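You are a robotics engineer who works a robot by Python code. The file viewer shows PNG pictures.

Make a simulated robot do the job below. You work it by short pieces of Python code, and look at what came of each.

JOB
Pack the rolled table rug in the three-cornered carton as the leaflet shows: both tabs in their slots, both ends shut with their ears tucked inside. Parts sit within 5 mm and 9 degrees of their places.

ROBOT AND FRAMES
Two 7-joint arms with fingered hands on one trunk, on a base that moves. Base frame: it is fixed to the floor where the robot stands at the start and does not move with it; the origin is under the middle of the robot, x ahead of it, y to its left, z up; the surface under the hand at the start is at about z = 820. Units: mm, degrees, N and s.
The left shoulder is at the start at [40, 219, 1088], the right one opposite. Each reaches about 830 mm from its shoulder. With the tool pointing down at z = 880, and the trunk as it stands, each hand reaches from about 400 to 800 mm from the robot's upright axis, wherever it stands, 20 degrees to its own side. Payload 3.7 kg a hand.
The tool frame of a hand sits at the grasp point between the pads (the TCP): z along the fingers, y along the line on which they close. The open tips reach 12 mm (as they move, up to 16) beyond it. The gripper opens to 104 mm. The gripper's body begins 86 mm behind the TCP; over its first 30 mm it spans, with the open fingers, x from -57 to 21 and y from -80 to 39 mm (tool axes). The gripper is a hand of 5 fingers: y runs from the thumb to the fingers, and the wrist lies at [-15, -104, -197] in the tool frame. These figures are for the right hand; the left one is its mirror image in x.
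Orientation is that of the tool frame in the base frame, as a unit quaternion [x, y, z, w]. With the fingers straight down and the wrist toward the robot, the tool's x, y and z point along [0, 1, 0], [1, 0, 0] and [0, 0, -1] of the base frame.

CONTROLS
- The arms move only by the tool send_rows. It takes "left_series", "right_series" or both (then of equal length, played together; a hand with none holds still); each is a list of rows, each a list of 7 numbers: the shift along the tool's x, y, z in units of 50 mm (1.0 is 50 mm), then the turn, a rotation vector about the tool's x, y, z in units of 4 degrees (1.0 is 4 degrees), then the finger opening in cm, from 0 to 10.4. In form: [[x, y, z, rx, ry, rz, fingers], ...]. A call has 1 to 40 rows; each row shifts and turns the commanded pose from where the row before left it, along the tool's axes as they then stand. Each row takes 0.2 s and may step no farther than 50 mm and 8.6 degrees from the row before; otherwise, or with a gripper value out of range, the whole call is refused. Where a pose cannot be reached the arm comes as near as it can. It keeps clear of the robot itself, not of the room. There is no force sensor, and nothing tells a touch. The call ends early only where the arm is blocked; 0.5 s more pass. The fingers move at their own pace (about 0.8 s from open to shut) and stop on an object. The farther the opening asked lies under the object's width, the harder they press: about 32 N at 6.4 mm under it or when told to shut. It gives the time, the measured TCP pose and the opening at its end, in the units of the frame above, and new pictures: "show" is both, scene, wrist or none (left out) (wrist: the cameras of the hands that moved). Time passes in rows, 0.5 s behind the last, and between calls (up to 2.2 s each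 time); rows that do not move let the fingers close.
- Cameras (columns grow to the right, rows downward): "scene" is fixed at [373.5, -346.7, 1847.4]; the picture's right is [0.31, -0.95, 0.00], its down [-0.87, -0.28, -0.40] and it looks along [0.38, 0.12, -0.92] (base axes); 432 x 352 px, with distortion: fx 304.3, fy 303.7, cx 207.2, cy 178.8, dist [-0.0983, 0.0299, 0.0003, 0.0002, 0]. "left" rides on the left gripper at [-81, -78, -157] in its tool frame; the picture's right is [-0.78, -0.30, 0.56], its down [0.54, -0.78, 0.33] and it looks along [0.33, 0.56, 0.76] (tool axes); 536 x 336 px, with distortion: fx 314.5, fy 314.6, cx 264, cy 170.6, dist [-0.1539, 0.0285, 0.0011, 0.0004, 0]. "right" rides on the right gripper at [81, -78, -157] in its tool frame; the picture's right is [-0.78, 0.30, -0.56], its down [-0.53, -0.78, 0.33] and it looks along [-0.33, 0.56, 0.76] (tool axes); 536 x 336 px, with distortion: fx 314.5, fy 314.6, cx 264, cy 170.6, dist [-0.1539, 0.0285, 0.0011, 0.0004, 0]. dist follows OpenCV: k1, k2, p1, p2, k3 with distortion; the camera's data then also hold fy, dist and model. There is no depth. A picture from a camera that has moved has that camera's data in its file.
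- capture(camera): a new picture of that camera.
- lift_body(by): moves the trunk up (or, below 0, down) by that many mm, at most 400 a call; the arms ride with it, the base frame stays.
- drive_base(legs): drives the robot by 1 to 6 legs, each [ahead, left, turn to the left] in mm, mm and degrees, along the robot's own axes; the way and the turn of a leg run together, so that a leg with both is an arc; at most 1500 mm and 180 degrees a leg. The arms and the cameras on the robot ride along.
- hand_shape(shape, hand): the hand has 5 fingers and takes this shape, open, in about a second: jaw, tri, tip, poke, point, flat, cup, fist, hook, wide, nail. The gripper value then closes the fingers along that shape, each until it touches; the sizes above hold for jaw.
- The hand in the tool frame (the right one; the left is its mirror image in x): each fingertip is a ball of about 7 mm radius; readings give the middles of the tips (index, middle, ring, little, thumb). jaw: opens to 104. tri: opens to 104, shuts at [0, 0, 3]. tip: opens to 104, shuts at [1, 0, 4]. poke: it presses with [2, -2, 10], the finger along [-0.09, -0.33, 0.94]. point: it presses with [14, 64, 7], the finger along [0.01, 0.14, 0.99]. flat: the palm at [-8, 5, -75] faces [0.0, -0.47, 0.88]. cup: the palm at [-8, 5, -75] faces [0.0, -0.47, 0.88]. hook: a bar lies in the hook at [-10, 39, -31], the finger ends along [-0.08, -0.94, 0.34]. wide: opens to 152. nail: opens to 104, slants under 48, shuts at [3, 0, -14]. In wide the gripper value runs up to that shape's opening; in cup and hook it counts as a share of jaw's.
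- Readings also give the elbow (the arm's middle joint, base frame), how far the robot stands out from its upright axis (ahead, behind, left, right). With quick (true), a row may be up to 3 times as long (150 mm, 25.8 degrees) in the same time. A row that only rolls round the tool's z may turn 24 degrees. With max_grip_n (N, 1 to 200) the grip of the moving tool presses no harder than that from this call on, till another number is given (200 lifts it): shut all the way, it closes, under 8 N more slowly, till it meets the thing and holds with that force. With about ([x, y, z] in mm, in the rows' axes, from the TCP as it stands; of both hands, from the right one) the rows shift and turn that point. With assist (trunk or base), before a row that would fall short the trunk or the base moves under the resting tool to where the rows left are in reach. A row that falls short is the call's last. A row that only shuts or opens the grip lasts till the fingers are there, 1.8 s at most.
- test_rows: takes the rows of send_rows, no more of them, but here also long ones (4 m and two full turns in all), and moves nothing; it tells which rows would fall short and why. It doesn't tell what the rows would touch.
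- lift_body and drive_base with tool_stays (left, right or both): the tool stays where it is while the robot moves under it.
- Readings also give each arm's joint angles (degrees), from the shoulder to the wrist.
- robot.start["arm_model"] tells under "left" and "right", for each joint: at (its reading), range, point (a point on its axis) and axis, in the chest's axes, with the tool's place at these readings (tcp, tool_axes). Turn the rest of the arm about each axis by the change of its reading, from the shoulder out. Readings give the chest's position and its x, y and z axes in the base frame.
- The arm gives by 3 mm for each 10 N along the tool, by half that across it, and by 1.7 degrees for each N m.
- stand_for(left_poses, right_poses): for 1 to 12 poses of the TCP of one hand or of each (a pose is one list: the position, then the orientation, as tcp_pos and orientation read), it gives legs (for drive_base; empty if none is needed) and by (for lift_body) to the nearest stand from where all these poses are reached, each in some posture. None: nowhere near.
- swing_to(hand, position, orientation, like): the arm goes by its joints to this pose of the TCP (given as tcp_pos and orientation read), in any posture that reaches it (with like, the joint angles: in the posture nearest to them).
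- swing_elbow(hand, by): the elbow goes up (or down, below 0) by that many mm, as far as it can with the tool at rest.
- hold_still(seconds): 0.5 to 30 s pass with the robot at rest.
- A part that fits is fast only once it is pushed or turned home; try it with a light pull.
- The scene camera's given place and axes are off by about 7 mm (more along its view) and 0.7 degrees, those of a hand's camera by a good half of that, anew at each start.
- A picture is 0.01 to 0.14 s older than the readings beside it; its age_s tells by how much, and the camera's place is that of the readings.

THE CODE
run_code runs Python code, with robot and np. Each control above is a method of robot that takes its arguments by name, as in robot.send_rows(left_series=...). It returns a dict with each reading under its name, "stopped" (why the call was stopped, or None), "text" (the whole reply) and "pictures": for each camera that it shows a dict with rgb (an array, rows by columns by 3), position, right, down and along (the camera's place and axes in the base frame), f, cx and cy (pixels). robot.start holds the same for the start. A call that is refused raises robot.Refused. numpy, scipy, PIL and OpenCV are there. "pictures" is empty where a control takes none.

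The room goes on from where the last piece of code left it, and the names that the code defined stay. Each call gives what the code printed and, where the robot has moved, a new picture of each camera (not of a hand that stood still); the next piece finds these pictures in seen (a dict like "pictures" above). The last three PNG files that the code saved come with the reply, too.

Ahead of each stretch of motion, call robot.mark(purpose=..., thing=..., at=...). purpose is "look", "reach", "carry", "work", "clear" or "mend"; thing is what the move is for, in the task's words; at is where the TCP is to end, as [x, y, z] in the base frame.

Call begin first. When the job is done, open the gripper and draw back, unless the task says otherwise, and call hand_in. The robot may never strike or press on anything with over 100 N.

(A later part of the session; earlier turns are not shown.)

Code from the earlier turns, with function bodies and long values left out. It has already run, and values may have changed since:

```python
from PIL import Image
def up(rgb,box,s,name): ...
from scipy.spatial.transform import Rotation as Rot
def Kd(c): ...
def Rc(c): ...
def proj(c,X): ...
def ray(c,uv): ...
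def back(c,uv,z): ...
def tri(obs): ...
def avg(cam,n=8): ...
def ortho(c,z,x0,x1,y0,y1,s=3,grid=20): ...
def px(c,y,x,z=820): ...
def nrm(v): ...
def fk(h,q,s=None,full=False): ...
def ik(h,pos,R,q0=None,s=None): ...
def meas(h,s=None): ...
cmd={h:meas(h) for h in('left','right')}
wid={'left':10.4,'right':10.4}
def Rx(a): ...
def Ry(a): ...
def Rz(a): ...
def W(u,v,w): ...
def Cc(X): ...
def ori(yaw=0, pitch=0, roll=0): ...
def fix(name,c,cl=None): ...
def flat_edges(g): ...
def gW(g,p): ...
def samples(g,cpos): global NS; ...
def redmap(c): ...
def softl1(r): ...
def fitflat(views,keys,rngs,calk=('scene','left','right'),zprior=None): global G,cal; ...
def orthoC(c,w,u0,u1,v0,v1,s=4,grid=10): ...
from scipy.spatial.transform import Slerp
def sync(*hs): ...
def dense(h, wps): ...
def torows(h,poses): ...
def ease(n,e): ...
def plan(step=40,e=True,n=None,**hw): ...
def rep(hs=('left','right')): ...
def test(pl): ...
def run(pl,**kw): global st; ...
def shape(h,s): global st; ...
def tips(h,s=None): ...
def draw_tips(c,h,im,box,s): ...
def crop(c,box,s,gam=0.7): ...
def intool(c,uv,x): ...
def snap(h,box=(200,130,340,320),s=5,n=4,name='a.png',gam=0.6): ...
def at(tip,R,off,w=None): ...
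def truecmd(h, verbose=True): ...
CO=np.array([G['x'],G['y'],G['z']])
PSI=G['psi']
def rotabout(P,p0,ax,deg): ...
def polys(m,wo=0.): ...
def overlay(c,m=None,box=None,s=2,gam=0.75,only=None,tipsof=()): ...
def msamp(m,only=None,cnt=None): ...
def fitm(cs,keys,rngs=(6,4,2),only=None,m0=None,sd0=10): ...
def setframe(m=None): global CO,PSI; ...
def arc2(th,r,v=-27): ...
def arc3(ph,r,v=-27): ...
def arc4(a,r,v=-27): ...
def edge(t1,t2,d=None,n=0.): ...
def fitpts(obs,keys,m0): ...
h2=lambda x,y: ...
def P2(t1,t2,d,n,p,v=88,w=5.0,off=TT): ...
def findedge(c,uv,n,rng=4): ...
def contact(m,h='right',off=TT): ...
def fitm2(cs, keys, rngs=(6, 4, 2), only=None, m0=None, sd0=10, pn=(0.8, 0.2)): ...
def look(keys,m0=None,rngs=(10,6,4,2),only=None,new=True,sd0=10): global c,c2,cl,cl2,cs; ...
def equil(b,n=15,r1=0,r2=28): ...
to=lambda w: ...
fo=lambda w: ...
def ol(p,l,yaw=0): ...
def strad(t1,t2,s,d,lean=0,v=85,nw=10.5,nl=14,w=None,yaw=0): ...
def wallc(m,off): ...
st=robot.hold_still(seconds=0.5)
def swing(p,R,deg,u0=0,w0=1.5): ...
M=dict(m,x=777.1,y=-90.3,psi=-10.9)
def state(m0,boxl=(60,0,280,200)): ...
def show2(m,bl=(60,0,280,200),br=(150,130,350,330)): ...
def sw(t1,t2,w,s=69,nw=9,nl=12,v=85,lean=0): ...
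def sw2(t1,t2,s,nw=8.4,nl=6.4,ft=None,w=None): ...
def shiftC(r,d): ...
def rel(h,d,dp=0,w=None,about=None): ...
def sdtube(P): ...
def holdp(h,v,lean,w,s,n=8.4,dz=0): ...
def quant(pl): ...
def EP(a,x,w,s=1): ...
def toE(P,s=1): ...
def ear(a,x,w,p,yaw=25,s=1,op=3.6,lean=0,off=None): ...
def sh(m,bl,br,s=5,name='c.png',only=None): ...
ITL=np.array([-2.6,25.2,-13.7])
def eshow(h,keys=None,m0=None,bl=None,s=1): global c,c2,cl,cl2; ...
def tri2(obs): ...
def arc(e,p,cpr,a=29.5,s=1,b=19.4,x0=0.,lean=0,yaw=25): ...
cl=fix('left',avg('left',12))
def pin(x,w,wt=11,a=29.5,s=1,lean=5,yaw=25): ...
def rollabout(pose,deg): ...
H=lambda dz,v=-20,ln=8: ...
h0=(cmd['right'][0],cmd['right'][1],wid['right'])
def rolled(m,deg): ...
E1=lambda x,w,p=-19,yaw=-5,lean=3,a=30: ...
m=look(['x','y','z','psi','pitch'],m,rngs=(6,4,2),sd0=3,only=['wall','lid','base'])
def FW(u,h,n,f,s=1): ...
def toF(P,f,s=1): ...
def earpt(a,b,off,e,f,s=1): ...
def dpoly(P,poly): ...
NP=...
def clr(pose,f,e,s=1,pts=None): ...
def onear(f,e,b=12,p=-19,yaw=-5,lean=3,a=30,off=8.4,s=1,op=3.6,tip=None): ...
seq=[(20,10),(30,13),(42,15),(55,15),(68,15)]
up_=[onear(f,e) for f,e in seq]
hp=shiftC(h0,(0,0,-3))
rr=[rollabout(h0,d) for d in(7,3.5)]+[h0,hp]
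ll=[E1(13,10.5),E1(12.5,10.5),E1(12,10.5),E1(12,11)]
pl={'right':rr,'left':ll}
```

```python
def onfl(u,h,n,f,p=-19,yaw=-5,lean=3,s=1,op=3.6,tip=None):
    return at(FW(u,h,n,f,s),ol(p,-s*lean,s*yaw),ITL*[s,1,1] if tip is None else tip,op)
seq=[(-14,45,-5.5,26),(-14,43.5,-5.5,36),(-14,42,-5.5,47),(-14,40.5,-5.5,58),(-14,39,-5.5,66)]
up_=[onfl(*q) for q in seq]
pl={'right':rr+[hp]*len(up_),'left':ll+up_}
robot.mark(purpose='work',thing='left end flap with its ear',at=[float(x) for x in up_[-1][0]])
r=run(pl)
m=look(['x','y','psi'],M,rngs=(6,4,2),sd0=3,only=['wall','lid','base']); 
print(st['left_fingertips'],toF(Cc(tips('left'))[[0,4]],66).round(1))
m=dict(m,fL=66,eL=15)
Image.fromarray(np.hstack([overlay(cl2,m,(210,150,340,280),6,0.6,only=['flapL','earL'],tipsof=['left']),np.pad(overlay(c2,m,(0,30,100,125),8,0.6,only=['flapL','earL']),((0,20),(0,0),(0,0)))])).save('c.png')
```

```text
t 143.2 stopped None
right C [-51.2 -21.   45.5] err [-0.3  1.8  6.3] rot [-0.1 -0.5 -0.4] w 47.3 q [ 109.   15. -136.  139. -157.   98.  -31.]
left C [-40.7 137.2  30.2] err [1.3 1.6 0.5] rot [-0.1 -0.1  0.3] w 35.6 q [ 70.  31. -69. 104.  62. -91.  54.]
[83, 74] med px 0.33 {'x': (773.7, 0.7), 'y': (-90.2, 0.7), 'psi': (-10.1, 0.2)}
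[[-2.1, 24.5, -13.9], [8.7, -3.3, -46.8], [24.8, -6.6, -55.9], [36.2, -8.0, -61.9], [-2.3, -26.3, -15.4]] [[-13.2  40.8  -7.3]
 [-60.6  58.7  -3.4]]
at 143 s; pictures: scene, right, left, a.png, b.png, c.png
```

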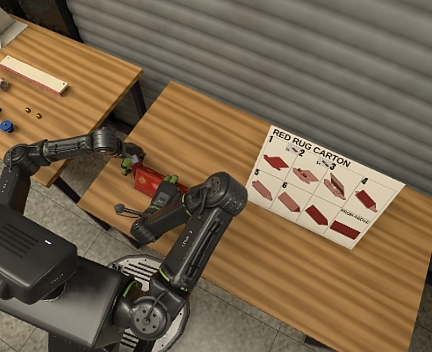

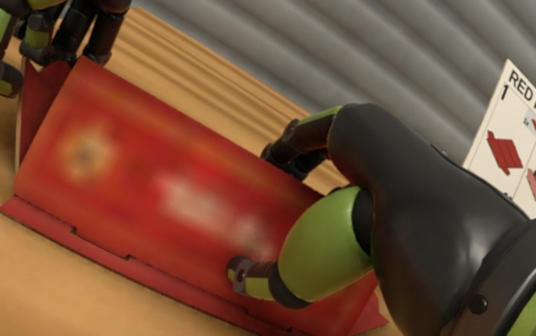

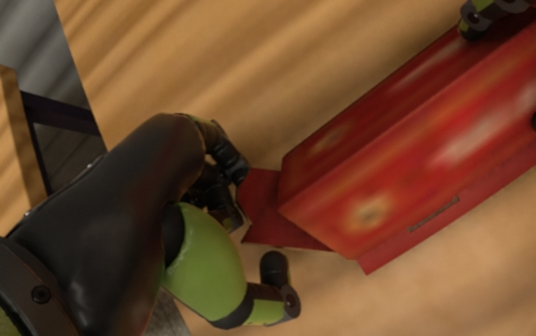

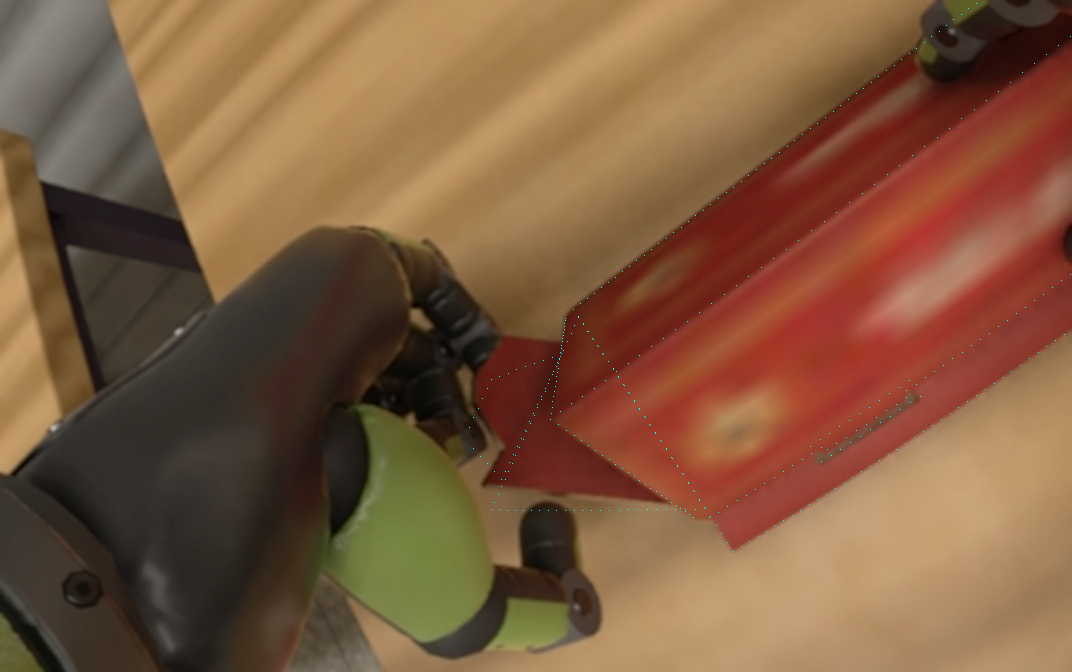

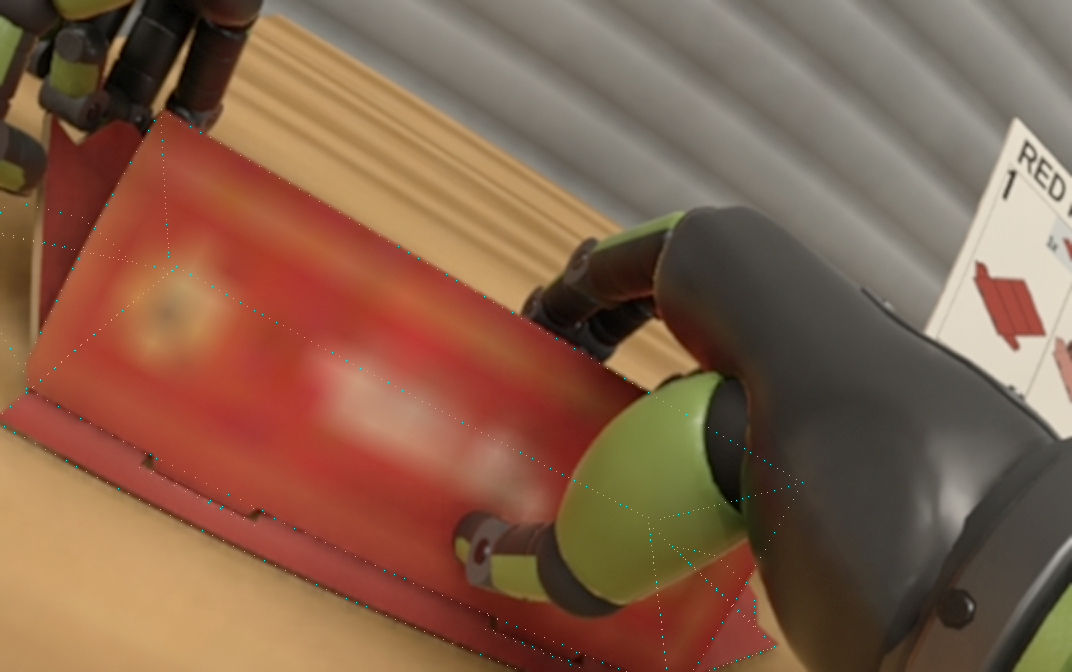

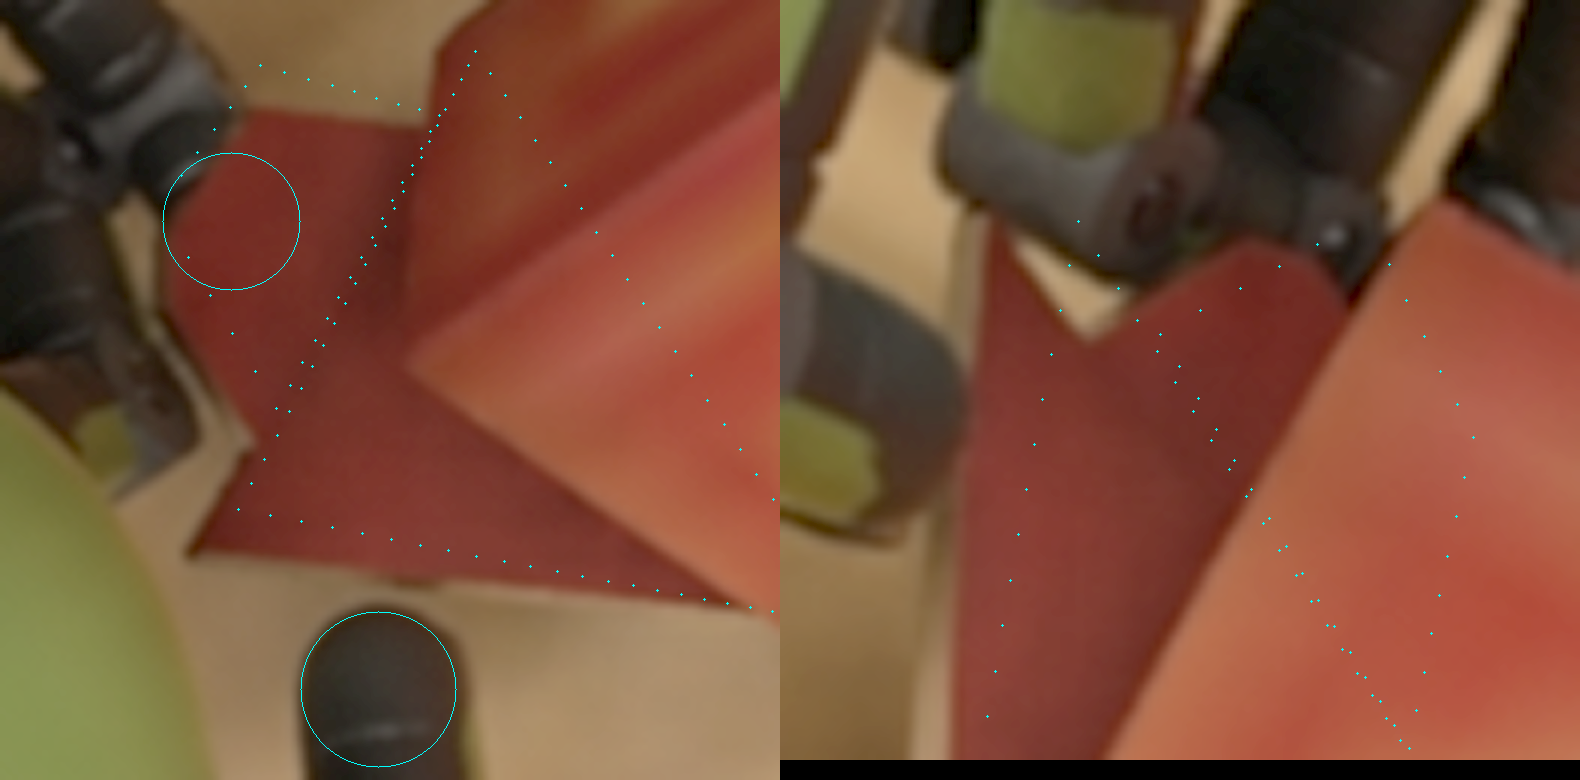

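```python
L=lambda x,y,b=(210,150),s=6:(b[0]+x/s-.5,b[1]+y/s-.5)
Rr=lambda x,y,b=(0,30),s=8,o=780:(b[0]+(x-o)/s-.5,b[1]+y/s-.5)
m=fitpts([(cl2,'flapL',1,L(187,553)),(cl2,'earL',4,L(250,450)),(cl2,'earL',1,L(248,108)),(c2,'flapL',1,Rr(978,205)),(c2,'earL',4,Rr(1090,340)),(c2,'earL',3,Rr(1245,238))],['fL','eL'],m)
Image.fromarray(np.hstack([overlay(cl2,m,(210,150,340,280),6,0.6,only=['flapL','earL'],tipsof=['left']),np.pad(overlay(c2,m,(0,30,100,125),8,0.6,only=['flapL','earL']),((0,20),(0,0),(0,0)))])).save('c.png')
Image.fromarray(crop(cl,(235,225,345,265),14,0.6)).save('a.png')
print(toF(Cc(tips('left'))[[0,4]],m['fL']).round(1))
```

```text
{'fL': 58.7, 'eL': 19.2} [ 1.2 -0.7 -1.7 -1.  -1.1 -2.9  0.2  1.9 -1.4 -1.  -0.4  0.1]
[[-13.2  41.4  -2. ]
 [-60.6  58.6   4.1]]
at 143 s; pictures: c.png, a.png
```

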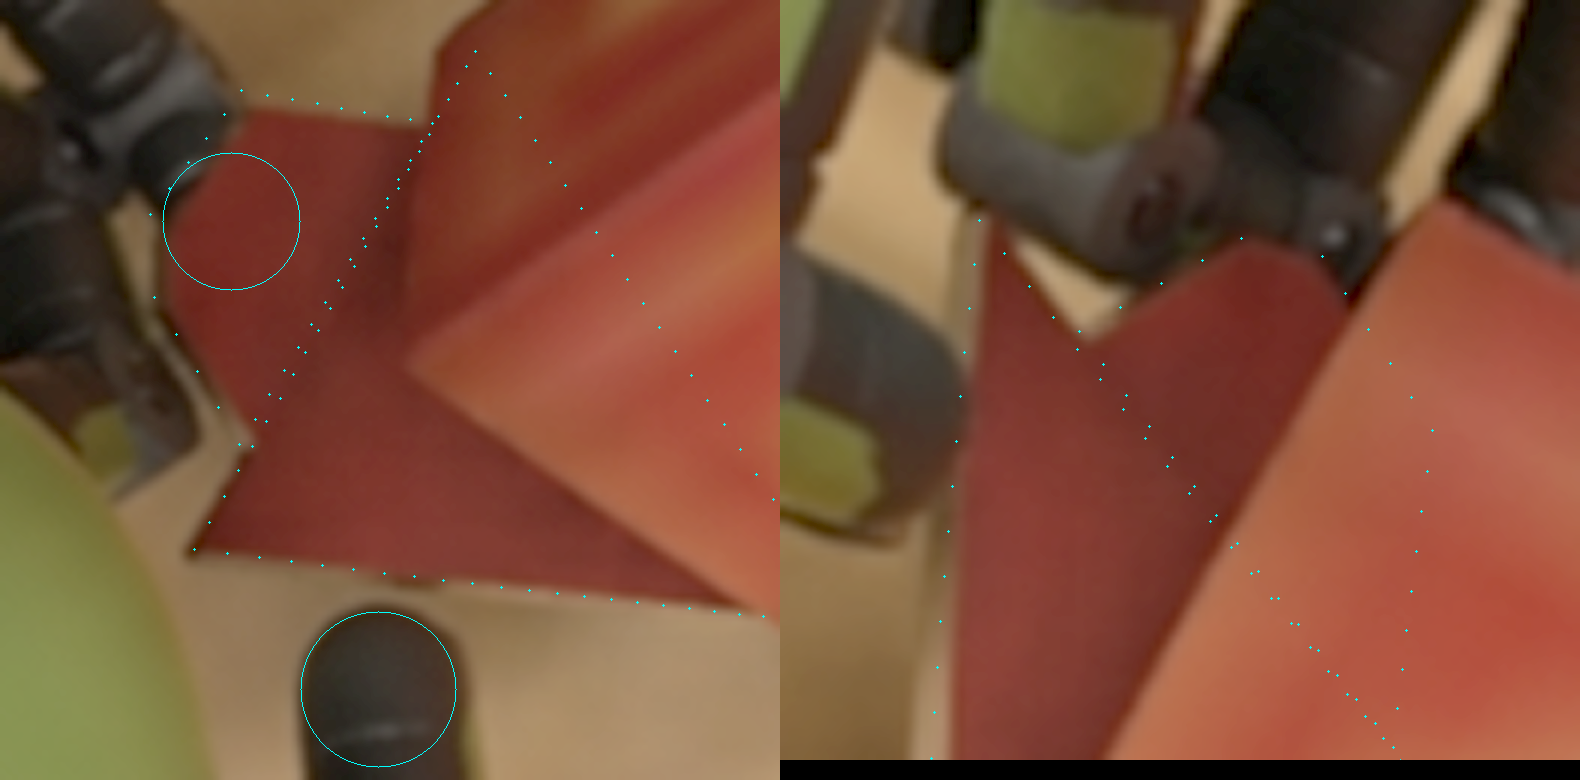

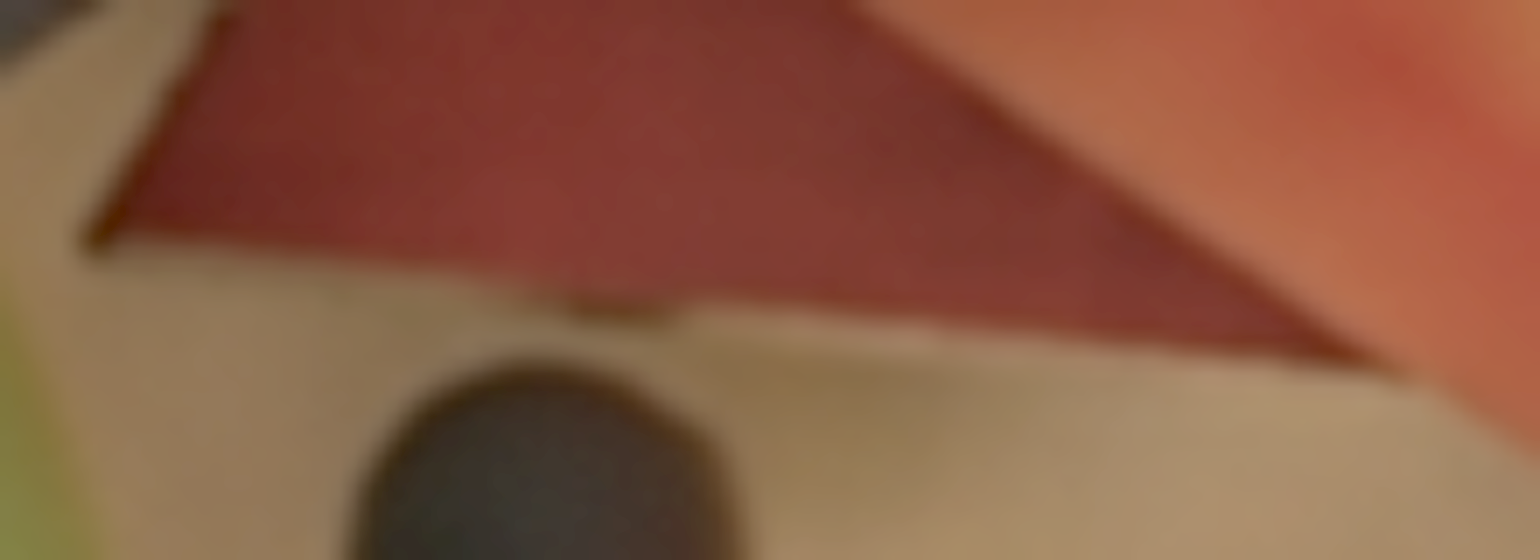

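```python
p,R=meas('left')
def ontool(c_,uv,x0,h='left'):
    p,R=meas(h); o=R.T@(c_['position']-p); d=R.T@(back(c_,np.array([uv]),CO[2])[0]-c_['position']); d/=np.linalg.norm(d); t=(x0-o[0])/d[0]; return (o+t*d).round(1),round(t,1)
for nm,uv,x0 in [('tip',(247,185.5),-2.3),('dip',(234.5,167),-2.3),('dipcap',(244.5,160.5),-10.5),('pip',(215,137),-2.3),('thumb tip',(273.5,264),-2),('ip cap',(291.5,300.5),-11),('ip cap',(291.5,300.5),-13)]: print(nm,ontool(cl,uv,x0))
ft=np.array(st['left_fingertips']); print(proj(cl,p+ft@R.T).round(1))
print(np.linalg.norm(p+R@ft[0]-cl['position']),np.linalg.norm(p+R@ft[4]-cl['position']))
```

```text
tip (array([ -2.3,  24.2, -15.9]), np.float64(190.8))
dip (array([ -2.3,  35.2, -23.8]), np.float64(191.3))
dipcap (array([-10.5,  34.2, -24.4]), np.float64(187.1))
pip (array([ -2.3,  53.6, -35.9]), np.float64(194.9))
thumb tip (array([ -2. , -26.5, -14.5]), np.float64(170.7))
ip cap (array([-11. , -49.9, -25.9]), np.float64(151.1))
ip cap (array([-13. , -50.7, -29.8]), np.float64(146.7))
[[248.6 186.3]
 [207.7 222.8]
 [173.4 239.7]
 [149.6 250.1]
 [273.  263.3]]
192.58785345776042 169.8601244745961
at 143 s; pictures: none, as the robot has not moved
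```

```python
FL=np.array([[-79.8,0],[-3.5,0],[-41.7,65.8]]); EA=np.array([[0,0],[49.5,0],[45,15.3],[39,19.4],[19.5,19.4]])
def cp2(P,poly):
    a=poly; b=np.roll(poly,-1,0); d=b-a
    t=np.clip(((P[:,None]-a)*d).sum(2)/(d*d).sum(1),0,1); Q=a+t[...,None]*d; D=((P[:,None]-Q)**2).sum(2); j=D.argmin(1); q=Q[np.arange(len(P)),j]
    cr=d[:,0]*(P[:,None,1]-a[:,1])-d[:,1]*(P[:,None,0]-a[:,0]); ins=(cr>=0).all(1)|(cr<=0).all(1); q[ins]=P[ins]; return q
def frames(f,e):
    f=np.radians(f); e=np.radians(e); O=np.array([0,110.4,1.2]); U=np.array([1.,0,0]); Hh=np.array([0,np.cos(f),np.sin(f)]); N=np.array([0,-np.sin(f),np.cos(f)])
    E0=O-10.4*U+12.6*Hh; ea=-0.488*U+0.873*Hh; en=0.873*U+0.488*Hh; eb=en*np.cos(e)+N*np.sin(e)
    return (O,U,Hh),(E0,ea,eb)
def chain(P,rs,step=1.5):
    X=[];r=[]
    for a,b,ra,rb in zip(P[:-1],P[1:],rs[:-1],rs[1:]):
        n=int(np.linalg.norm(np.subtract(b,a))/step); t=np.linspace(0,1,n,endpoint=False); X+=list(np.array(a)+t[:,None]*np.subtract(b,a)); r+=list(ra+t*(rb-ra))
    return np.array(X+[P[-1]]),np.array(r+[rs[-1]])
HAND={'idx':chain([[-2.3,24.5,-14.2],[-2.3,36,-23.3],[-2.3,54,-36]],[6.7,7.6,8.5]),'th':chain([[-2,-26.4,-15],[-2,-50,-27],[6,-52,-58]],[7.5,9.5,10]),'mid':chain([[9,-3.7,-47],[11,10,-42],[12,32,-48]],[7,8,8.5])}
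def simulate(poses,f0,e0,fp,ep,mu=0.6,kf=2.2,ke=1.45,Y=38,hand=None,sub=30,kc=3.,verbose=True,s=1):
    hand=hand or HAND; RZ=Rz(PSI); Mi=np.diag([1,s,1])
    ps=[Mi@Cc(p[0]) for p in poses]; Rs=Rot.from_matrix([Mi@RZ.T@p[1]@np.diag([s,1,1])@(np.eye(3)) for p in poses]); sl=Slerp(np.arange(len(poses)),Rs)
    f,e=f0,e0; T={}; prev=None; log=[]; wn=np.array([0.875,0,0.485]); ws=np.array([-0.485,0,0.875])
    eb_=np.array([[0,0],[5,5],[10,10],[15,15],[19.5,19.4],[29,19.4],[39,19.4],[45,15.3],[47,8]])
    for k in range((len(poses)-1)*sub+1):
        t=k/sub; i=min(int(t),len(poses)-2); p=ps[i]+(t-i)*(ps[i+1]-ps[i]); R=sl(t).as_matrix(); pp,Rp=prev or (p,R); prev=(p,R); df=de=0
        for it in range(6 if k else 60):
            F,E=frames(f,e); tf=-kf*(f-fp); te=-ke*(e-ep); K=np.diag([kf,ke]).astype(float); info=[]
            for hn,(X0,r) in hand.items():
                X=p+X0@R.T
                for pn,(O,A,B),poly in(('flap',F,FL),('ear',E,EA)):
                    q=cp2(np.c_[(X-O)@A,(X-O)@B],poly); Q=O+q[:,:1]*A+q[:,1:]*B; d=np.linalg.norm(Q-X,axis=1); g=d-r-1.3; j=g.argmin()
                    if g[j]>=0: T.pop((hn,pn),None); info.append((hn,pn,g[j],0,None)); continue
                    n=(Q[j]-X[j])/d[j]; Nf=-kc*g[j]; cpt=Q[j]-1.3*n
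                    Jf=np.cross(F[1],cpt-F[0])*np.pi/180; Je=np.cross(-E[1],cpt-E[0])*np.pi/180*(pn=='ear')
                    vh=(cpt-(pp+Rp@(R.T@(cpt-p)))) if it==0 else 0
                    tt=T.get((hn,pn),np.zeros(3))+kc*(vh-Jf*df-Je*de); tt-=n*(tt@n); L_=np.linalg.norm(tt); slip=L_>mu*Nf
                    if slip: tt*=mu*Nf/L_
                    T[(hn,pn)]=tt; Fc=Nf*n+tt; tf+=Fc@Jf*180/np.pi; te+=Fc@Je*180/np.pi; J=np.c_[Jf,Je]; K+=kc*J.T@J*180/np.pi; info.append((hn,pn,g[j],np.linalg.norm(Fc),(q[j].round(0).tolist(),'slip' if slip else '')))
            Q=E[0]+eb_[:,:1]*E[1]+eb_[:,1:]*E[2]; D=(Q-[0.5,0,1.2])@wn; wl_=None
            for x,Dd in zip(Q,D):
                dv=114.3-x[1]; dn=2.6-abs(Dd)
                if dv>0 and dn>0:
                    n,g=((np.array([0,1.,0]),dv) if dv<dn else (wn*np.sign(Dd),dn)); Jf=np.cross(F[1],x-F[0])*np.pi/180; Je=np.cross(-E[1],x-E[0])*np.pi/180; Fc=8*g*n
                    tf+=Fc@Jf*180/np.pi; te+=Fc@Je*180/np.pi; J=np.array([[n@Jf,n@Je]]); K+=8*J.T@J*180/np.pi; wl_=('end' if dv<dn else 'in' if Dd<0 else 'OUT',round(8*g,1))
            if f<0: tf+=-200*f; K[0,0]+=200
            df,de=np.clip(np.linalg.solve(K,[tf,te]),-2,2); f+=df; e+=de; fp=np.clip(fp,f-Y,f+Y); ep=np.clip(ep,e-Y,e+Y)
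        if k%sub==0:
            log.append((f,e,fp,ep))
            if verbose: print(k//sub,'f %.0f e %.0f rest %.0f %.0f'%(f,e,fp,ep),'A: dv %.1f D %.1f'%(Q[4,1]-113.5,D[4]),wl_ or '',' '.join(f"{a}-{b}:{F_:.1f}N{c_}" if F_ else f"{a}-{b}:{g:.0f}" for a,b,g,F_,c_ in info if g<6))
    return log
import time; t0=time.time()
real=[shiftC(q,(1.2,1.5,0.4)) for q in [ll[-1]]+up_]
for mu in(0.4,0.9): simulate(real,14,9,0,0,mu=mu)
print(time.time()-t0)
```

```text
0 f 20 e 15 rest 0 0 A: dv 31.7 D 5.1  idx-ear:1.3N([28.0, 19.0], 'slip')
1 f 25 e 16 rest 0 0 A: dv 29.6 D 6.8  idx-ear:1.2N([29.0, 19.0], 'slip')
2 f 33 e 20 rest 0 0 A: dv 25.6 D 8.9  idx-ear:1.6N([28.0, 19.0], 'slip')
3 f 43 e 22 rest 6 0 A: dv 20.1 D 11.4  idx-ear:0.3N([27.0, 19.0], 'slip') th-flap:6
4 f 55 e 17 rest 17 0 A: dv 14.9 D 13.0  idx-flap:5 idx-ear:3.9N([28.0, 11.0], '') th-flap:5
5 f 63 e 15 rest 25 0 A: dv 10.2 D 14.3  idx-flap:5 idx-ear:2.5N([26.0, 10.0], '') th-flap:4
0 f 19 e 17 rest 0 0 A: dv 31.7 D 5.0  idx-ear:2.0N([28.0, 19.0], '')
1 f 25 e 16 rest 0 0 A: dv 29.6 D 6.8  idx-ear:1.5N([29.0, 19.0], '')
2 f 33 e 19 rest 0 0 A: dv 25.6 D 9.0  idx-ear:1.8N([28.0, 19.0], '')
3 f 43 e 20 rest 6 0 A: dv 20.3 D 11.2  idx-ear:2.0N([27.0, 19.0], 'slip')
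4 f 54 e 19 rest 16 0 A: dv 14.8 D 13.0  idx-flap:5 idx-ear:3.9N([28.0, 11.0], 'slip') th-flap:5
5 f 62 e 16 rest 24 0 A: dv 10.1 D 14.2  idx-flap:5 idx-ear:3.5N([26.0, 10.0], 'slip') th-flap:4
5.523607492446899
at 143 s; pictures: none, as the robot has not moved
```

```python
TIP=np.array([-2.3,24.5,-14.2])
def onx(a,x,n,f,p,yaw,lean,s=1,op=3.6,tip=None):
    return at(FW(-10.4-0.488*a+0.873*x,12.6+0.873*a+0.488*x,n,f,s),ol(p,-s*lean,s*yaw),(TIP if tip is None else tip)*[s,1,1],op)
cur=(meas('left')[0],meas('left')[1],3.6)
b=toF(Cc(tips('left'))[0],58.7)[0]; print('a,x',(b[0]+10.4)*-0.488+(b[1]-12.6)*0.873,(b[0]+10.4)*0.873+(b[1]-12.6)*0.488)
seq=[(26.5,12,-2.5,66,-17,-9,3),(27,13.5,-2.5,58,-12,-15,4),(28,15.5,-2,50,-6,-21,5),(29,17,-1,44,0,-27,6),(29,17,1,42,6,-32,7),(29,16.5,4,41,11,-36,8),(29,14.5,7.5,40,14,-38,8),(29,11.5,10.5,39,14,-38,8),(29,8,12.5,38,14,-38,8),(29,4.5,13.5,38,14,-38,8)]
path=[onx(*q) for q in seq]
for mu,ke in((0.4,1.45),(0.7,1.1),(1.0,1.1)):
    print('mu',mu,'ke',ke); simulate([cur]+path,58.7,20,20.7,0,mu=mu,ke=ke,sub=20)
```

```text
a,x 26.480116790866848 11.592553207481503
mu 0.4 ke 1.45
0 f 62 e 16 rest 24 0 A: dv 10.3 D 14.2  idx-flap:5 idx-ear:2.6N([26.0, 10.0], '') th-flap:4
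1 f 67 e 20 rest 31 0 A: dv 6.7 D 14.6  idx-flap:5 idx-ear:4.7N([25.0, 18.0], '') th-flap:5
2 f 60 e 21 rest 31 0 A: dv 10.3 D 13.8  idx-ear:1.6N([25.0, 19.0], '')
3 f 55 e 17 rest 31 0 A: dv 14.5 D 13.2  idx-ear:1.2N([26.0, 19.0], '')
4 f 52 e 15 rest 31 0 A: dv 17.1 D 12.7  idx-ear:1.2N([28.0, 19.0], '')
5 f 52 e 18 rest 31 0 A: dv 16.3 D 12.7  idx-ear:1.8N([28.0, 19.0], 'slip')
6 f 53 e 21 rest 31 0 A: dv 14.3 D 12.9  idx-ear:2.2N([30.0, 19.0], 'slip')
7 f 56 e 26 rest 31 0 A: dv 11.1 D 13.1  idx-ear:2.7N([31.0, 19.0], 'slip')
8 f 58 e 32 rest 31 0 A: dv 7.8 D 12.8  idx-flap:6 idx-ear:3.2N([33.0, 19.0], 'slip')
9 f 62 e 35 rest 31 0 A: dv 4.5 D 12.8  idx-flap:3 idx-ear:3.3N([34.0, 19.0], 'slip')
10 f 66 e 36 rest 31 0 A: dv 1.4 D 12.9  idx-flap:1 idx-ear:3.2N([35.0, 19.0], 'slip')
mu 0.7 ke 1.1
0 f 60 e 23 rest 22 0 A: dv 9.5 D 13.8  idx-flap:5 idx-ear:3.0N([27.0, 10.0], '') th-flap:4
1 f 66 e 22 rest 28 0 A: dv 5.5 D 14.3  idx-flap:5 idx-ear:3.1N([26.0, 10.0], 'slip') th-flap:5
2 f 58 e 25 rest 28 0 A: dv 10.3 D 13.4  idx-ear:1.5N([25.0, 19.0], '') th-flap:6
3 f 52 e 22 rest 28 0 A: dv 14.5 D 12.8  idx-ear:1.3N([27.0, 19.0], '')
4 f 49 e 21 rest 28 0 A: dv 17.2 D 12.2  idx-ear:1.2N([28.0, 19.0], '')
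5 f 47 e 26 rest 28 0 A: dv 16.6 D 11.8  idx-ear:2.1N([28.0, 19.0], 'slip')
6 f 48 e 31 rest 28 0 A: dv 14.7 D 11.7  idx-ear:2.5N([29.0, 19.0], 'slip')
7 f 48 e 41 rest 28 3 A: dv 11.9 D 10.7  idx-ear:2.9N([30.0, 19.0], 'slip')
8 f 48 e 53 rest 28 15 A: dv 9.3 D 8.8  idx-flap:5 idx-ear:2.8N([30.0, 18.0], '')
9 f 56 e 48 rest 28 15 A: dv 4.9 D 10.5  idx-flap:2 idx-ear:1.9N([33.0, 19.0], '')
10 f 64 e 43 rest 28 15 A: dv 1.4 D 11.4  idx-flap:0.7N([-26.0, 39.0], 'slip') idx-ear:3.3N([31.0, 1.0], 'slip')
mu 1.0 ke 1.1
0 f 60 e 23 rest 22 0 A: dv 9.5 D 13.8  idx-flap:5 idx-ear:3.0N([27.0, 10.0], '') th-flap:4
1 f 66 e 23 rest 28 0 A: dv 5.4 D 14.3  idx-flap:5 idx-ear:3.5N([27.0, 10.0], '') th-flap:5
2 f 58 e 25 rest 28 0 A: dv 10.3 D 13.4  idx-ear:1.6N([25.0, 19.0], '') th-flap:6
3 f 52 e 22 rest 28 0 A: dv 14.6 D 12.8  idx-ear:1.3N([27.0, 19.0], '')
4 f 49 e 21 rest 28 0 A: dv 17.2 D 12.2  idx-ear:1.4N([28.0, 19.0], '')
5 f 47 e 27 rest 28 0 A: dv 16.6 D 11.7  idx-ear:2.4N([28.0, 19.0], 'slip')
6 f 48 e 32 rest 28 0 A: dv 14.7 D 11.6  idx-ear:2.8N([29.0, 19.0], 'slip')
7 f 47 e 42 rest 28 5 A: dv 12.1 D 10.4  idx-ear:3.2N([30.0, 19.0], 'slip')
8 f 48 e 53 rest 28 16 A: dv 9.3 D 8.9  idx-flap:5 idx-ear:3.0N([30.0, 18.0], '')
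9 f 56 e 48 rest 28 16 A: dv 4.9 D 10.4  idx-flap:2 idx-ear:1.8N([33.0, 19.0], '')
10 f 64 e 43 rest 28 16 A: dv 1.4 D 11.4  idx-flap:0.9N([-26.0, 39.0], 'slip') idx-ear:3.8N([31.0, 1.0], '')
at 143 s; pictures: none, as the robot has not moved
```

```python
THB=np.array([-2,-26.4,-15.])
def XF(a,x,n,f,s=1): return FW(-10.4-0.488*a+0.873*x,12.6+0.873*a+0.488*x,n,f,s)
def two(I,T,lean,s=1,op=3.6,ti=None,tt=None,anchor='i'):
    ti=(TIP if ti is None else ti)*[s,1,1]; tt=(THB if tt is None else tt)*[s,1,1]; D=np.subtract(I,T); D/=np.linalg.norm(D); dt=ti-tt
    yaw=np.degrees(np.arctan2(D[1],D[0])); p=np.degrees(np.arcsin(D[2])+np.arctan2(dt[2],dt[1])); R=ol(p,-s*lean,yaw)
    return at(I,R,ti,op) if anchor=='i' else at(T,R,tt,op)
def pinp(a,x,n,f,at_,nt=9.5,lean=12,s=1):
    dx=np.sqrt(50.9**2-(n-nt)**2-(a-at_)**2); return two(XF(a,x,n,f,s),XF(at_,x-dx,nt,f,s),lean,s)
def info(q,f,e,s=1):
    R=Rz(PSI).T@q[1]; X=Cc(q[0]+(np.array([HAND['th'][0][i] for i in(0,8,17,26)])*[s,1,1])@q[1].T)
    print('yaw %.0f pitch %.0f'%(np.degrees(np.arctan2(R[1,1],R[0,1])),np.degrees(np.arcsin(R[2,1]))),'idx',Cc(q[0]+q[1]@(TIP*[s,1,1])).round(0),'th',X[0].round(0),'tube',sdtube(X).round(0),'w',X[:,2].round(0),'cam',Cc(q[0]+q[1]@[-81*s,-78,-157]).round(0))
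path=[onx(26.5,12,-2.5,66,-17,-7,3),onx(27.5,13.5,-4,50,-21,-2,5),onx(28.5,14.5,-6,36,-25,5,7),onx(29,15,-7,28,-25,13,9),pinp(29,15.5,-7,25,38,nt=16),pinp(29,16,-5,22,35,nt=11),
      pinp(29,16.5,0,18,34),pinp(29,15.5,4.5,15,34),pinp(29,13,9,13,34),pinp(29,9.5,12,12,34),pinp(29,6,13.5,12,34),pinp(29,3,14,12,34)]
for q in path: info(q,0,0)
for mu,ke in((0.4,1.45),(0.7,1.1),(1.1,1.1)):
    print('mu',mu,'ke',ke); simulate([cur]+path,58.7,20,20.7,0,mu=mu,ke=ke,sub=20)
```

```text
yaw -7 pitch -17 idx [-13. 130.  38.] th [-61. 136.  54.] tube [23. 29. 39. 44.] w [54. 62. 72. 85.] cam [-76.  66. 208.]
yaw -2 pitch -21 idx [-12. 141.  32.] th [-59. 143.  51.] tube [30. 33. 41. 46.] w [51. 60. 70. 83.] cam [-57.  77. 208.]
yaw 5 pitch -25 idx [-12. 150.  23.] th [-57. 146.  45.] tube [33. 34. 39. 45.] w [45. 55. 66. 77.] cam [-35.  87. 203.]
yaw 13 pitch -25 idx [-11. 154.  16.] th [-56. 144.  38.] tube [31. 30. 33. 40.] w [38. 48. 59. 71.] cam [-26.  93. 199.]
yaw 27 pitch -16 idx [-11. 155.  14.] th [-54. 133.  29.] tube [23. 16. 17. 26.] w [29. 37. 47. 59.] cam [-38.  87. 193.]
yaw 27 pitch -8 idx [-11. 155.  14.] th [-56. 132.  22.] tube [25. 16. 14. 24.] w [22. 29. 37. 49.] cam [-60.  77. 183.]
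yaw 25 pitch -2 idx [-10. 154.  15.] th [-56. 133.  18.] tube [26. 16. 14. 24.] w [18. 24. 31. 43.] cam [-76.  70. 176.]
yaw 24 pitch 1 idx [-11. 153.  17.] th [-58. 133.  17.] tube [25. 16. 15. 25.] w [17. 22. 28. 40.] cam [-89.  67. 171.]
yaw 23 pitch 6 idx [-13. 152.  20.] th [-60. 132.  16.] tube [24. 15. 15. 25.] w [16. 20. 25. 37.] cam [-102.   62.  165.]
yaw 23 pitch 8 idx [-16. 150.  22.] th [-63. 131.  15.] tube [21. 14. 16. 27.] w [15. 19. 23. 35.] cam [-113.   58.  161.]
yaw 22 pitch 10 idx [-19. 148.  23.] th [-66. 129.  15.] tube [19. 12. 17. 28.] w [15. 18. 22. 34.] cam [-120.   55.  159.]
yaw 22 pitch 11 idx [-22. 146.  23.] th [-69. 128.  14.] tube [16. 11. 18. 29.] w [14. 18. 22. 33.] cam [-124.   53.  158.]
mu 0.4 ke 1.45
0 f 62 e 16 rest 24 0 A: dv 10.3 D 14.2  idx-flap:5 idx-ear:2.6N([26.0, 10.0], '') th-flap:4
1 f 68 e 16 rest 30 0 A: dv 7.0 D 14.5  idx-flap:5 idx-ear:5.4N([26.0, 11.0], '') th-flap:4
2 f 51 e 13 rest 30 0 A: dv 17.9 D 12.5  idx-ear:1.1N([26.0, 18.0], '') th-flap:4
3 f 37 e 5 rest 30 0 A: dv 26.9 D 9.0  idx-ear:0.4N([27.0, 19.0], '')
4 f 30 e 0 rest 30 0 A: dv 30.7 D 6.5  idx-ear:0
5 f 30 e 0 rest 30 0 A: dv 30.7 D 6.5  idx-ear:3 th-flap:4 mid-ear:4
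6 f 26 e 2 rest 30 0 A: dv 31.5 D 5.7  idx-ear:0.2N([30.0, 19.0], '') th-flap:0.7N([-56.0, 29.0], 'slip') mid-ear:4
7 f 21 e 19 rest 30 0 A: dv 30.4 D 5.9  idx-ear:1.4N([30.0, 19.0], 'slip') th-flap:3.6N([-56.0, 27.0], 'slip')
8 f 20 e 30 rest 30 0 A: dv 29.2 D 5.6  idx-ear:2.4N([30.0, 19.0], '') th-flap:5.5N([-58.0, 26.0], 'slip')
9 f 20 e 44 rest 30 6 A: dv 26.7 D 4.9  idx-ear:4.6N([30.0, 12.0], '') th-flap:7.5N([-60.0, 25.0], 'slip')
10 f 18 e 67 rest 30 29 A: dv 23.0 D 1.2  idx-flap:5 idx-ear:5.4N([30.0, 11.0], '') th-flap:6.3N([-63.0, 24.0], 'slip')
11 f 18 e 87 rest 30 49 A: dv 19.6 D -3.8  idx-flap:4 idx-ear:6.0N([30.0, 10.0], 'slip') th-flap:5.4N([-66.0, 22.0], '')
12 f 17 e 105 rest 30 67 A: dv 17.3 D -9.1  idx-flap:3 idx-ear:6.2N([30.0, 9.0], 'slip') th-flap:4.2N([-68.0, 20.0], 'slip')
mu 0.7 ke 1.1
0 f 60 e 23 rest 22 0 A: dv 9.5 D 13.8  idx-flap:5 idx-ear:3.0N([27.0, 10.0], '') th-flap:4
1 f 67 e 22 rest 29 0 A: dv 5.5 D 14.4  idx-flap:5 idx-ear:3.0N([26.0, 10.0], 'slip') th-flap:4
2 f 51 e 13 rest 29 0 A: dv 18.1 D 12.4  idx-ear:2.9N([28.0, 12.0], '') th-flap:5
3 f 37 e 7 rest 29 0 A: dv 26.9 D 9.0  idx-ear:0.4N([27.0, 19.0], '')
4 f 30 e 1 rest 29 0 A: dv 30.8 D 6.4  idx-ear:0.1N([28.0, 19.0], '')
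5 f 29 e 0 rest 29 0 A: dv 31.2 D 6.0  idx-ear:1 th-flap:5 mid-ear:5
6 f 26 e 3 rest 29 0 A: dv 31.5 D 5.7  idx-ear:0.2N([30.0, 19.0], '') th-flap:0.5N([-56.0, 29.0], 'slip') mid-ear:5
7 f 21 e 20 rest 29 0 A: dv 30.4 D 5.8  idx-ear:1.2N([30.0, 19.0], 'slip') th-flap:3.6N([-56.0, 27.0], 'slip')
8 f 20 e 30 rest 29 0 A: dv 29.1 D 5.5  idx-ear:2.3N([29.0, 14.0], '') th-flap:5.7N([-58.0, 26.0], '')
9 f 19 e 48 rest 29 10 A: dv 26.3 D 4.2  idx-ear:3.6N([30.0, 12.0], '') th-flap:7.0N([-60.0, 25.0], 'slip')
10 f 18 e 70 rest 29 32 A: dv 22.7 D 0.5  idx-flap:5 idx-ear:4.3N([30.0, 11.0], '') th-flap:6.4N([-63.0, 23.0], 'slip')
11 f 18 e 90 rest 29 52 A: dv 19.1 D -4.6  idx-flap:4 idx-ear:5.2N([30.0, 9.0], '') th-flap:6.0N([-66.0, 22.0], '')
12 f 18 e 108 rest 29 70 A: dv 16.7 D -10.0  idx-flap:3 idx-ear:5.5N([30.0, 8.0], 'slip') th-flap:5.2N([-68.0, 20.0], 'slip')
mu 1.1 ke 1.1
0 f 60 e 23 rest 22 0 A: dv 9.5 D 13.8  idx-flap:5 idx-ear:3.0N([27.0, 10.0], '') th-flap:4
1 f 67 e 22 rest 29 0 A: dv 5.5 D 14.4  idx-flap:5 idx-ear:3.2N([26.0, 10.0], '') th-flap:4
2 f 49 e 15 rest 29 0 A: dv 18.0 D 12.5  idx-ear:1.6N([25.0, 19.0], '') th-flap:4
3 f 37 e 7 rest 29 0 A: dv 26.9 D 9.0  idx-ear:0.5N([27.0, 19.0], '')
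4 f 30 e 1 rest 29 0 A: dv 30.8 D 6.4  idx-ear:0.1N([28.0, 19.0], '')
5 f 29 e 0 rest 29 0 A: dv 31.2 D 6.0  idx-ear:1 th-flap:5 mid-ear:5
6 f 26 e 3 rest 29 0 A: dv 31.5 D 5.7  idx-ear:0.3N([30.0, 19.0], '') th-flap:0.7N([-56.0, 29.0], 'slip') mid-ear:5
7 f 21 e 20 rest 29 0 A: dv 30.3 D 5.8  idx-ear:1.4N([30.0, 19.0], '') th-flap:4.2N([-56.0, 27.0], '')
8 f 20 e 30 rest 29 0 A: dv 29.1 D 5.5  idx-ear:2.2N([29.0, 14.0], '') th-flap:6.7N([-58.0, 26.0], '')
9 f 19 e 48 rest 29 10 A: dv 26.3 D 4.3  idx-ear:3.5N([30.0, 12.0], '') th-flap:8.7N([-60.0, 25.0], 'slip')
10 f 18 e 70 rest 29 32 A: dv 22.7 D 0.5  idx-flap:5 idx-ear:4.3N([30.0, 11.0], '') th-flap:7.9N([-63.0, 23.0], 'slip')
11 f 18 e 90 rest 29 52 A: dv 19.1 D -4.5  idx-flap:4 idx-ear:5.1N([30.0, 9.0], '') th-flap:7.4N([-66.0, 22.0], '')
12 f 18 e 108 rest 29 70 A: dv 16.5 D -9.9  idx-flap:3 idx-ear:6.2N([30.0, 8.0], '') th-flap:7.0N([-68.0, 20.0], '')
at 143 s; pictures: none, as the robot has not moved
```

```python
TIP2=np.array([-2.3,20.5,-14.2]); THB2=np.array([-2,-22.4,-14.8])
HAND2={'idx':chain([TIP2,[-2.3,32.5,-22.6],[-2.3,51,-34.5]],[6.7,7.6,8.5]),'th':chain([THB2,[-2,-46.5,-26],[6,-50,-57]],[7.5,9.5,10]),'mid':HAND['mid']}
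def pinp(a,x,n,f,at_,nt=9.5,lean=12,s=1):
    S=np.linalg.norm(TIP2-THB2); dx=np.sqrt(S**2-(n-nt)**2-(a-at_)**2); return two(XF(a,x,n,f,s),XF(at_,x-dx,nt,f,s),lean,s,op=2.8,ti=TIP2,tt=THB2)
def foldpath(s=1): return [pinp(29,16,-5,22,35,nt=10.5,s=s),pinp(29,16.5,0,18,34,s=s),pinp(29,15.5,4.5,15,34,s=s),pinp(29,13,9,13,34,s=s),pinp(29,9.5,12,12,34,s=s),pinp(29,6,13.5,12,34,s=s),pinp(29,3,14,12,34,s=s)]
p1=[onx(26.5,12,-3,68,-17,-7,3),onx(27,12.5,-3,62,-18,-5,4),onx(27.5,13.5,-4,50,-21,-2,5),onx(28.5,14.5,-6,36,-25,5,7),onx(29,15,-7,28,-26,13,9),pinp(29,15.5,-7,26,37,nt=14.5)]
for q in p1[-1:]+foldpath(): info(q,0,0)
simulate(p1[-1:]+foldpath(),30,0,30,0,mu=0.7,ke=1.1,sub=20,hand=HAND2)
test({'left':p1+foldpath()})
```

```text
yaw 28 pitch -19 idx [ -8. 156.  14.] th [-50. 134.  31.] tube [26. 18. 16. 25.] w [31. 40. 50. 62.] cam [-26.  93. 195.]
yaw 27 pitch -11 idx [ -7. 156.  13.] th [-52. 134.  24.] tube [28. 19. 15. 24.] w [24. 31. 40. 52.] cam [-48.  83. 186.]
yaw 25 pitch -5 idx [ -7. 156.  15.] th [-53. 135.  20.] tube [29. 19. 15. 24.] w [20. 26. 34. 46.] cam [-67.  75. 179.]
yaw 23 pitch -0 idx [ -7. 155.  17.] th [-54. 135.  18.] tube [29. 19. 16. 25.] w [18. 24. 30. 42.] cam [-83.  71. 173.]
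yaw 22 pitch 5 idx [-10. 153.  20.] th [-57. 134.  16.] tube [27. 18. 16. 26.] w [16. 21. 26. 38.] cam [-99.  66. 167.]
yaw 21 pitch 9 idx [-13. 151.  22.] th [-60. 133.  15.] tube [25. 17. 16. 26.] w [15. 19. 24. 36.] cam [-111.   61.  161.]
yaw 21 pitch 11 idx [-16. 149.  24.] th [-63. 131.  15.] tube [22. 15. 16. 27.] w [15. 18. 22. 34.] cam [-120.   58.  158.]
yaw 21 pitch 11 idx [-18. 147.  24.] th [-65. 130.  15.] tube [20. 13. 17. 28.] w [15. 18. 22. 33.] cam [-124.   57.  157.]
0 f 30 e 0 rest 30 0 A: dv 30.8 D 6.4  idx-ear:2 th-flap:3 mid-ear:4
1 f 25 e 4 rest 30 0 A: dv 31.7 D 5.5  idx-ear:0.2N([30.0, 19.0], '') th-flap:0.8N([-48.0, 32.0], 'slip') mid-ear:5
2 f 21 e 20 rest 30 0 A: dv 30.6 D 5.7  idx-ear:1.3N([30.0, 19.0], '') th-flap:3.3N([-49.0, 31.0], 'slip')
3 f 19 e 32 rest 30 0 A: dv 29.1 D 5.3  idx-ear:2.6N([29.0, 14.0], '') th-flap:5.5N([-51.0, 30.0], 'slip')
4 f 17 e 52 rest 30 14 A: dv 26.2 D 3.5  idx-ear:3.4N([29.0, 13.0], '') th-flap:5.9N([-53.0, 29.0], 'slip')
5 f 16 e 72 rest 30 34 A: dv 22.8 D -0.3  idx-flap:6 idx-ear:4.0N([30.0, 11.0], '') th-flap:5.7N([-56.0, 27.0], 'slip')
6 f 17 e 91 rest 30 53 A: dv 19.5 D -5.1  idx-flap:4 idx-ear:4.8N([30.0, 10.0], '') th-flap:5.5N([-59.0, 26.0], '')
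7 f 17 e 108 rest 30 70 A: dv 17.3 D -10.1  idx-flap:4 idx-ear:5.0N([30.0, 9.0], 'slip') th-flap:4.9N([-61.0, 24.0], 'slip')
every row is in reach
left fingertips at the last pose, as now bent (base frame): [[783.0, 59.0, 842.0], [746.0, 70.0, 866.0], [739.0, 86.0, 870.0], [735.0, 98.0, 874.0], [734.0, 50.0, 833.0]]
at 143 s; pictures: scene
```

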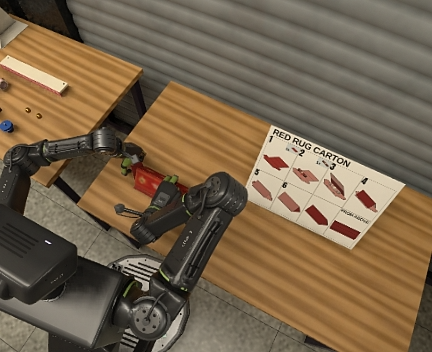

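```python
def subdiv(h,poses,mx=8.3):
    p,R=cmd[h]; out=[]
    for q in poses:
        ang=np.degrees(Rot.from_matrix(R.T@q[1]).magnitude()); n=int(np.ceil(max(ang/mx,np.linalg.norm(q[0]-p)/48,1e-6))); sl=Slerp([0,1],Rot.from_matrix([R,q[1]]))
        out+=[(p+(q[0]-p)*k/n,sl(k/n).as_matrix(),q[2]) for k in range(1,n+1)]; p,R=q[0],q[1]
    return out
M.update({k:m[k] for k in('x','y','psi')}); setframe()
p1=[onx(26.5,12,-3,68,-17,-7,3),onx(27,12.5,-3,62,-18,-5,4),onx(27.5,13.5,-4,50,-21,-1,5),onx(28.5,14.5,-6,36,-24,6,7),onx(29,15,-7,28,-25,13,9),pinp(29,15.5,-7,26,37,nt=14.5)]
COR=(-1.1,-1.2,0)
rows=subdiv('left',[shiftC(q,COR) for q in p1]); print(len(rows))
robot.mark(purpose='work',thing='left ear',at=[float(x) for x in foldpath()[-1][0]])
r=run({'left':rows},max_grip_n=60)
def fshow(m,h='left'):
    s=1 if h=='left' else -1; cw,co=(cl2,c2) if h=='left' else (c2,cl2); bw=(210,150,340,290) if h=='left' else (196,150,326,290); n='L' if s>0 else 'R'
    q=proj(co,W(-35,s*135,25))[0]; bo=(int(np.clip(q[0]-50,0,436)),int(np.clip(q[1]-52,0,231))); bo=bo+(bo[0]+100,bo[1]+105)
    Image.fromarray(np.hstack([overlay(cw,m,bw,6,0.6,only=['flap'+n,'ear'+n],tipsof=[h]),overlay(co,m,bo,8,0.6,only=['flap'+n,'ear'+n])])).save('c.png'); print('boxes',bw,bo)
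    b=toF(Cc(tips(h))[[0,4]],m['f'+n],s); print(st[h+'_fingertips'][0],st[h+'_fingertips'][4],'a,x,n',np.c_[(b[:,0]+10.4)*-0.488+(b[:,1]-12.6)*0.873,(b[:,0]+10.4)*0.873+(b[:,1]-12.6)*0.488,b[:,2]].round(1).tolist())
m=look(['x','y','psi'],M,rngs=(4,2),sd0=3,only=['wall','lid','base']); m=dict(m,fL=29,eL=0); fshow(m)
```

```text
9
t 145.5 stopped None
left C [-30.9 143.9   9.4] err [2.2 2.8 1.4] rot [-0.4 -0.6  0.9] w 34.5 q [ 64.  33. -67. 109.  53. -92.  91.]
[48, 78] med px 0.44 {'x': (774.3, 0.7), 'y': (-91.9, 0.7), 'psi': (-10.3, 0.2)}
boxes (210, 150, 340, 290) (0, 54, 100, 159)
[-1.4, 24.0, -12.5] [-0.6, -28.0, -13.4] a,x,n [[29.5, 19.1, -12.3], [40.6, -24.4, 14.0]]
at 146 s; pictures: scene, left, a.png, b.png, c.png
```

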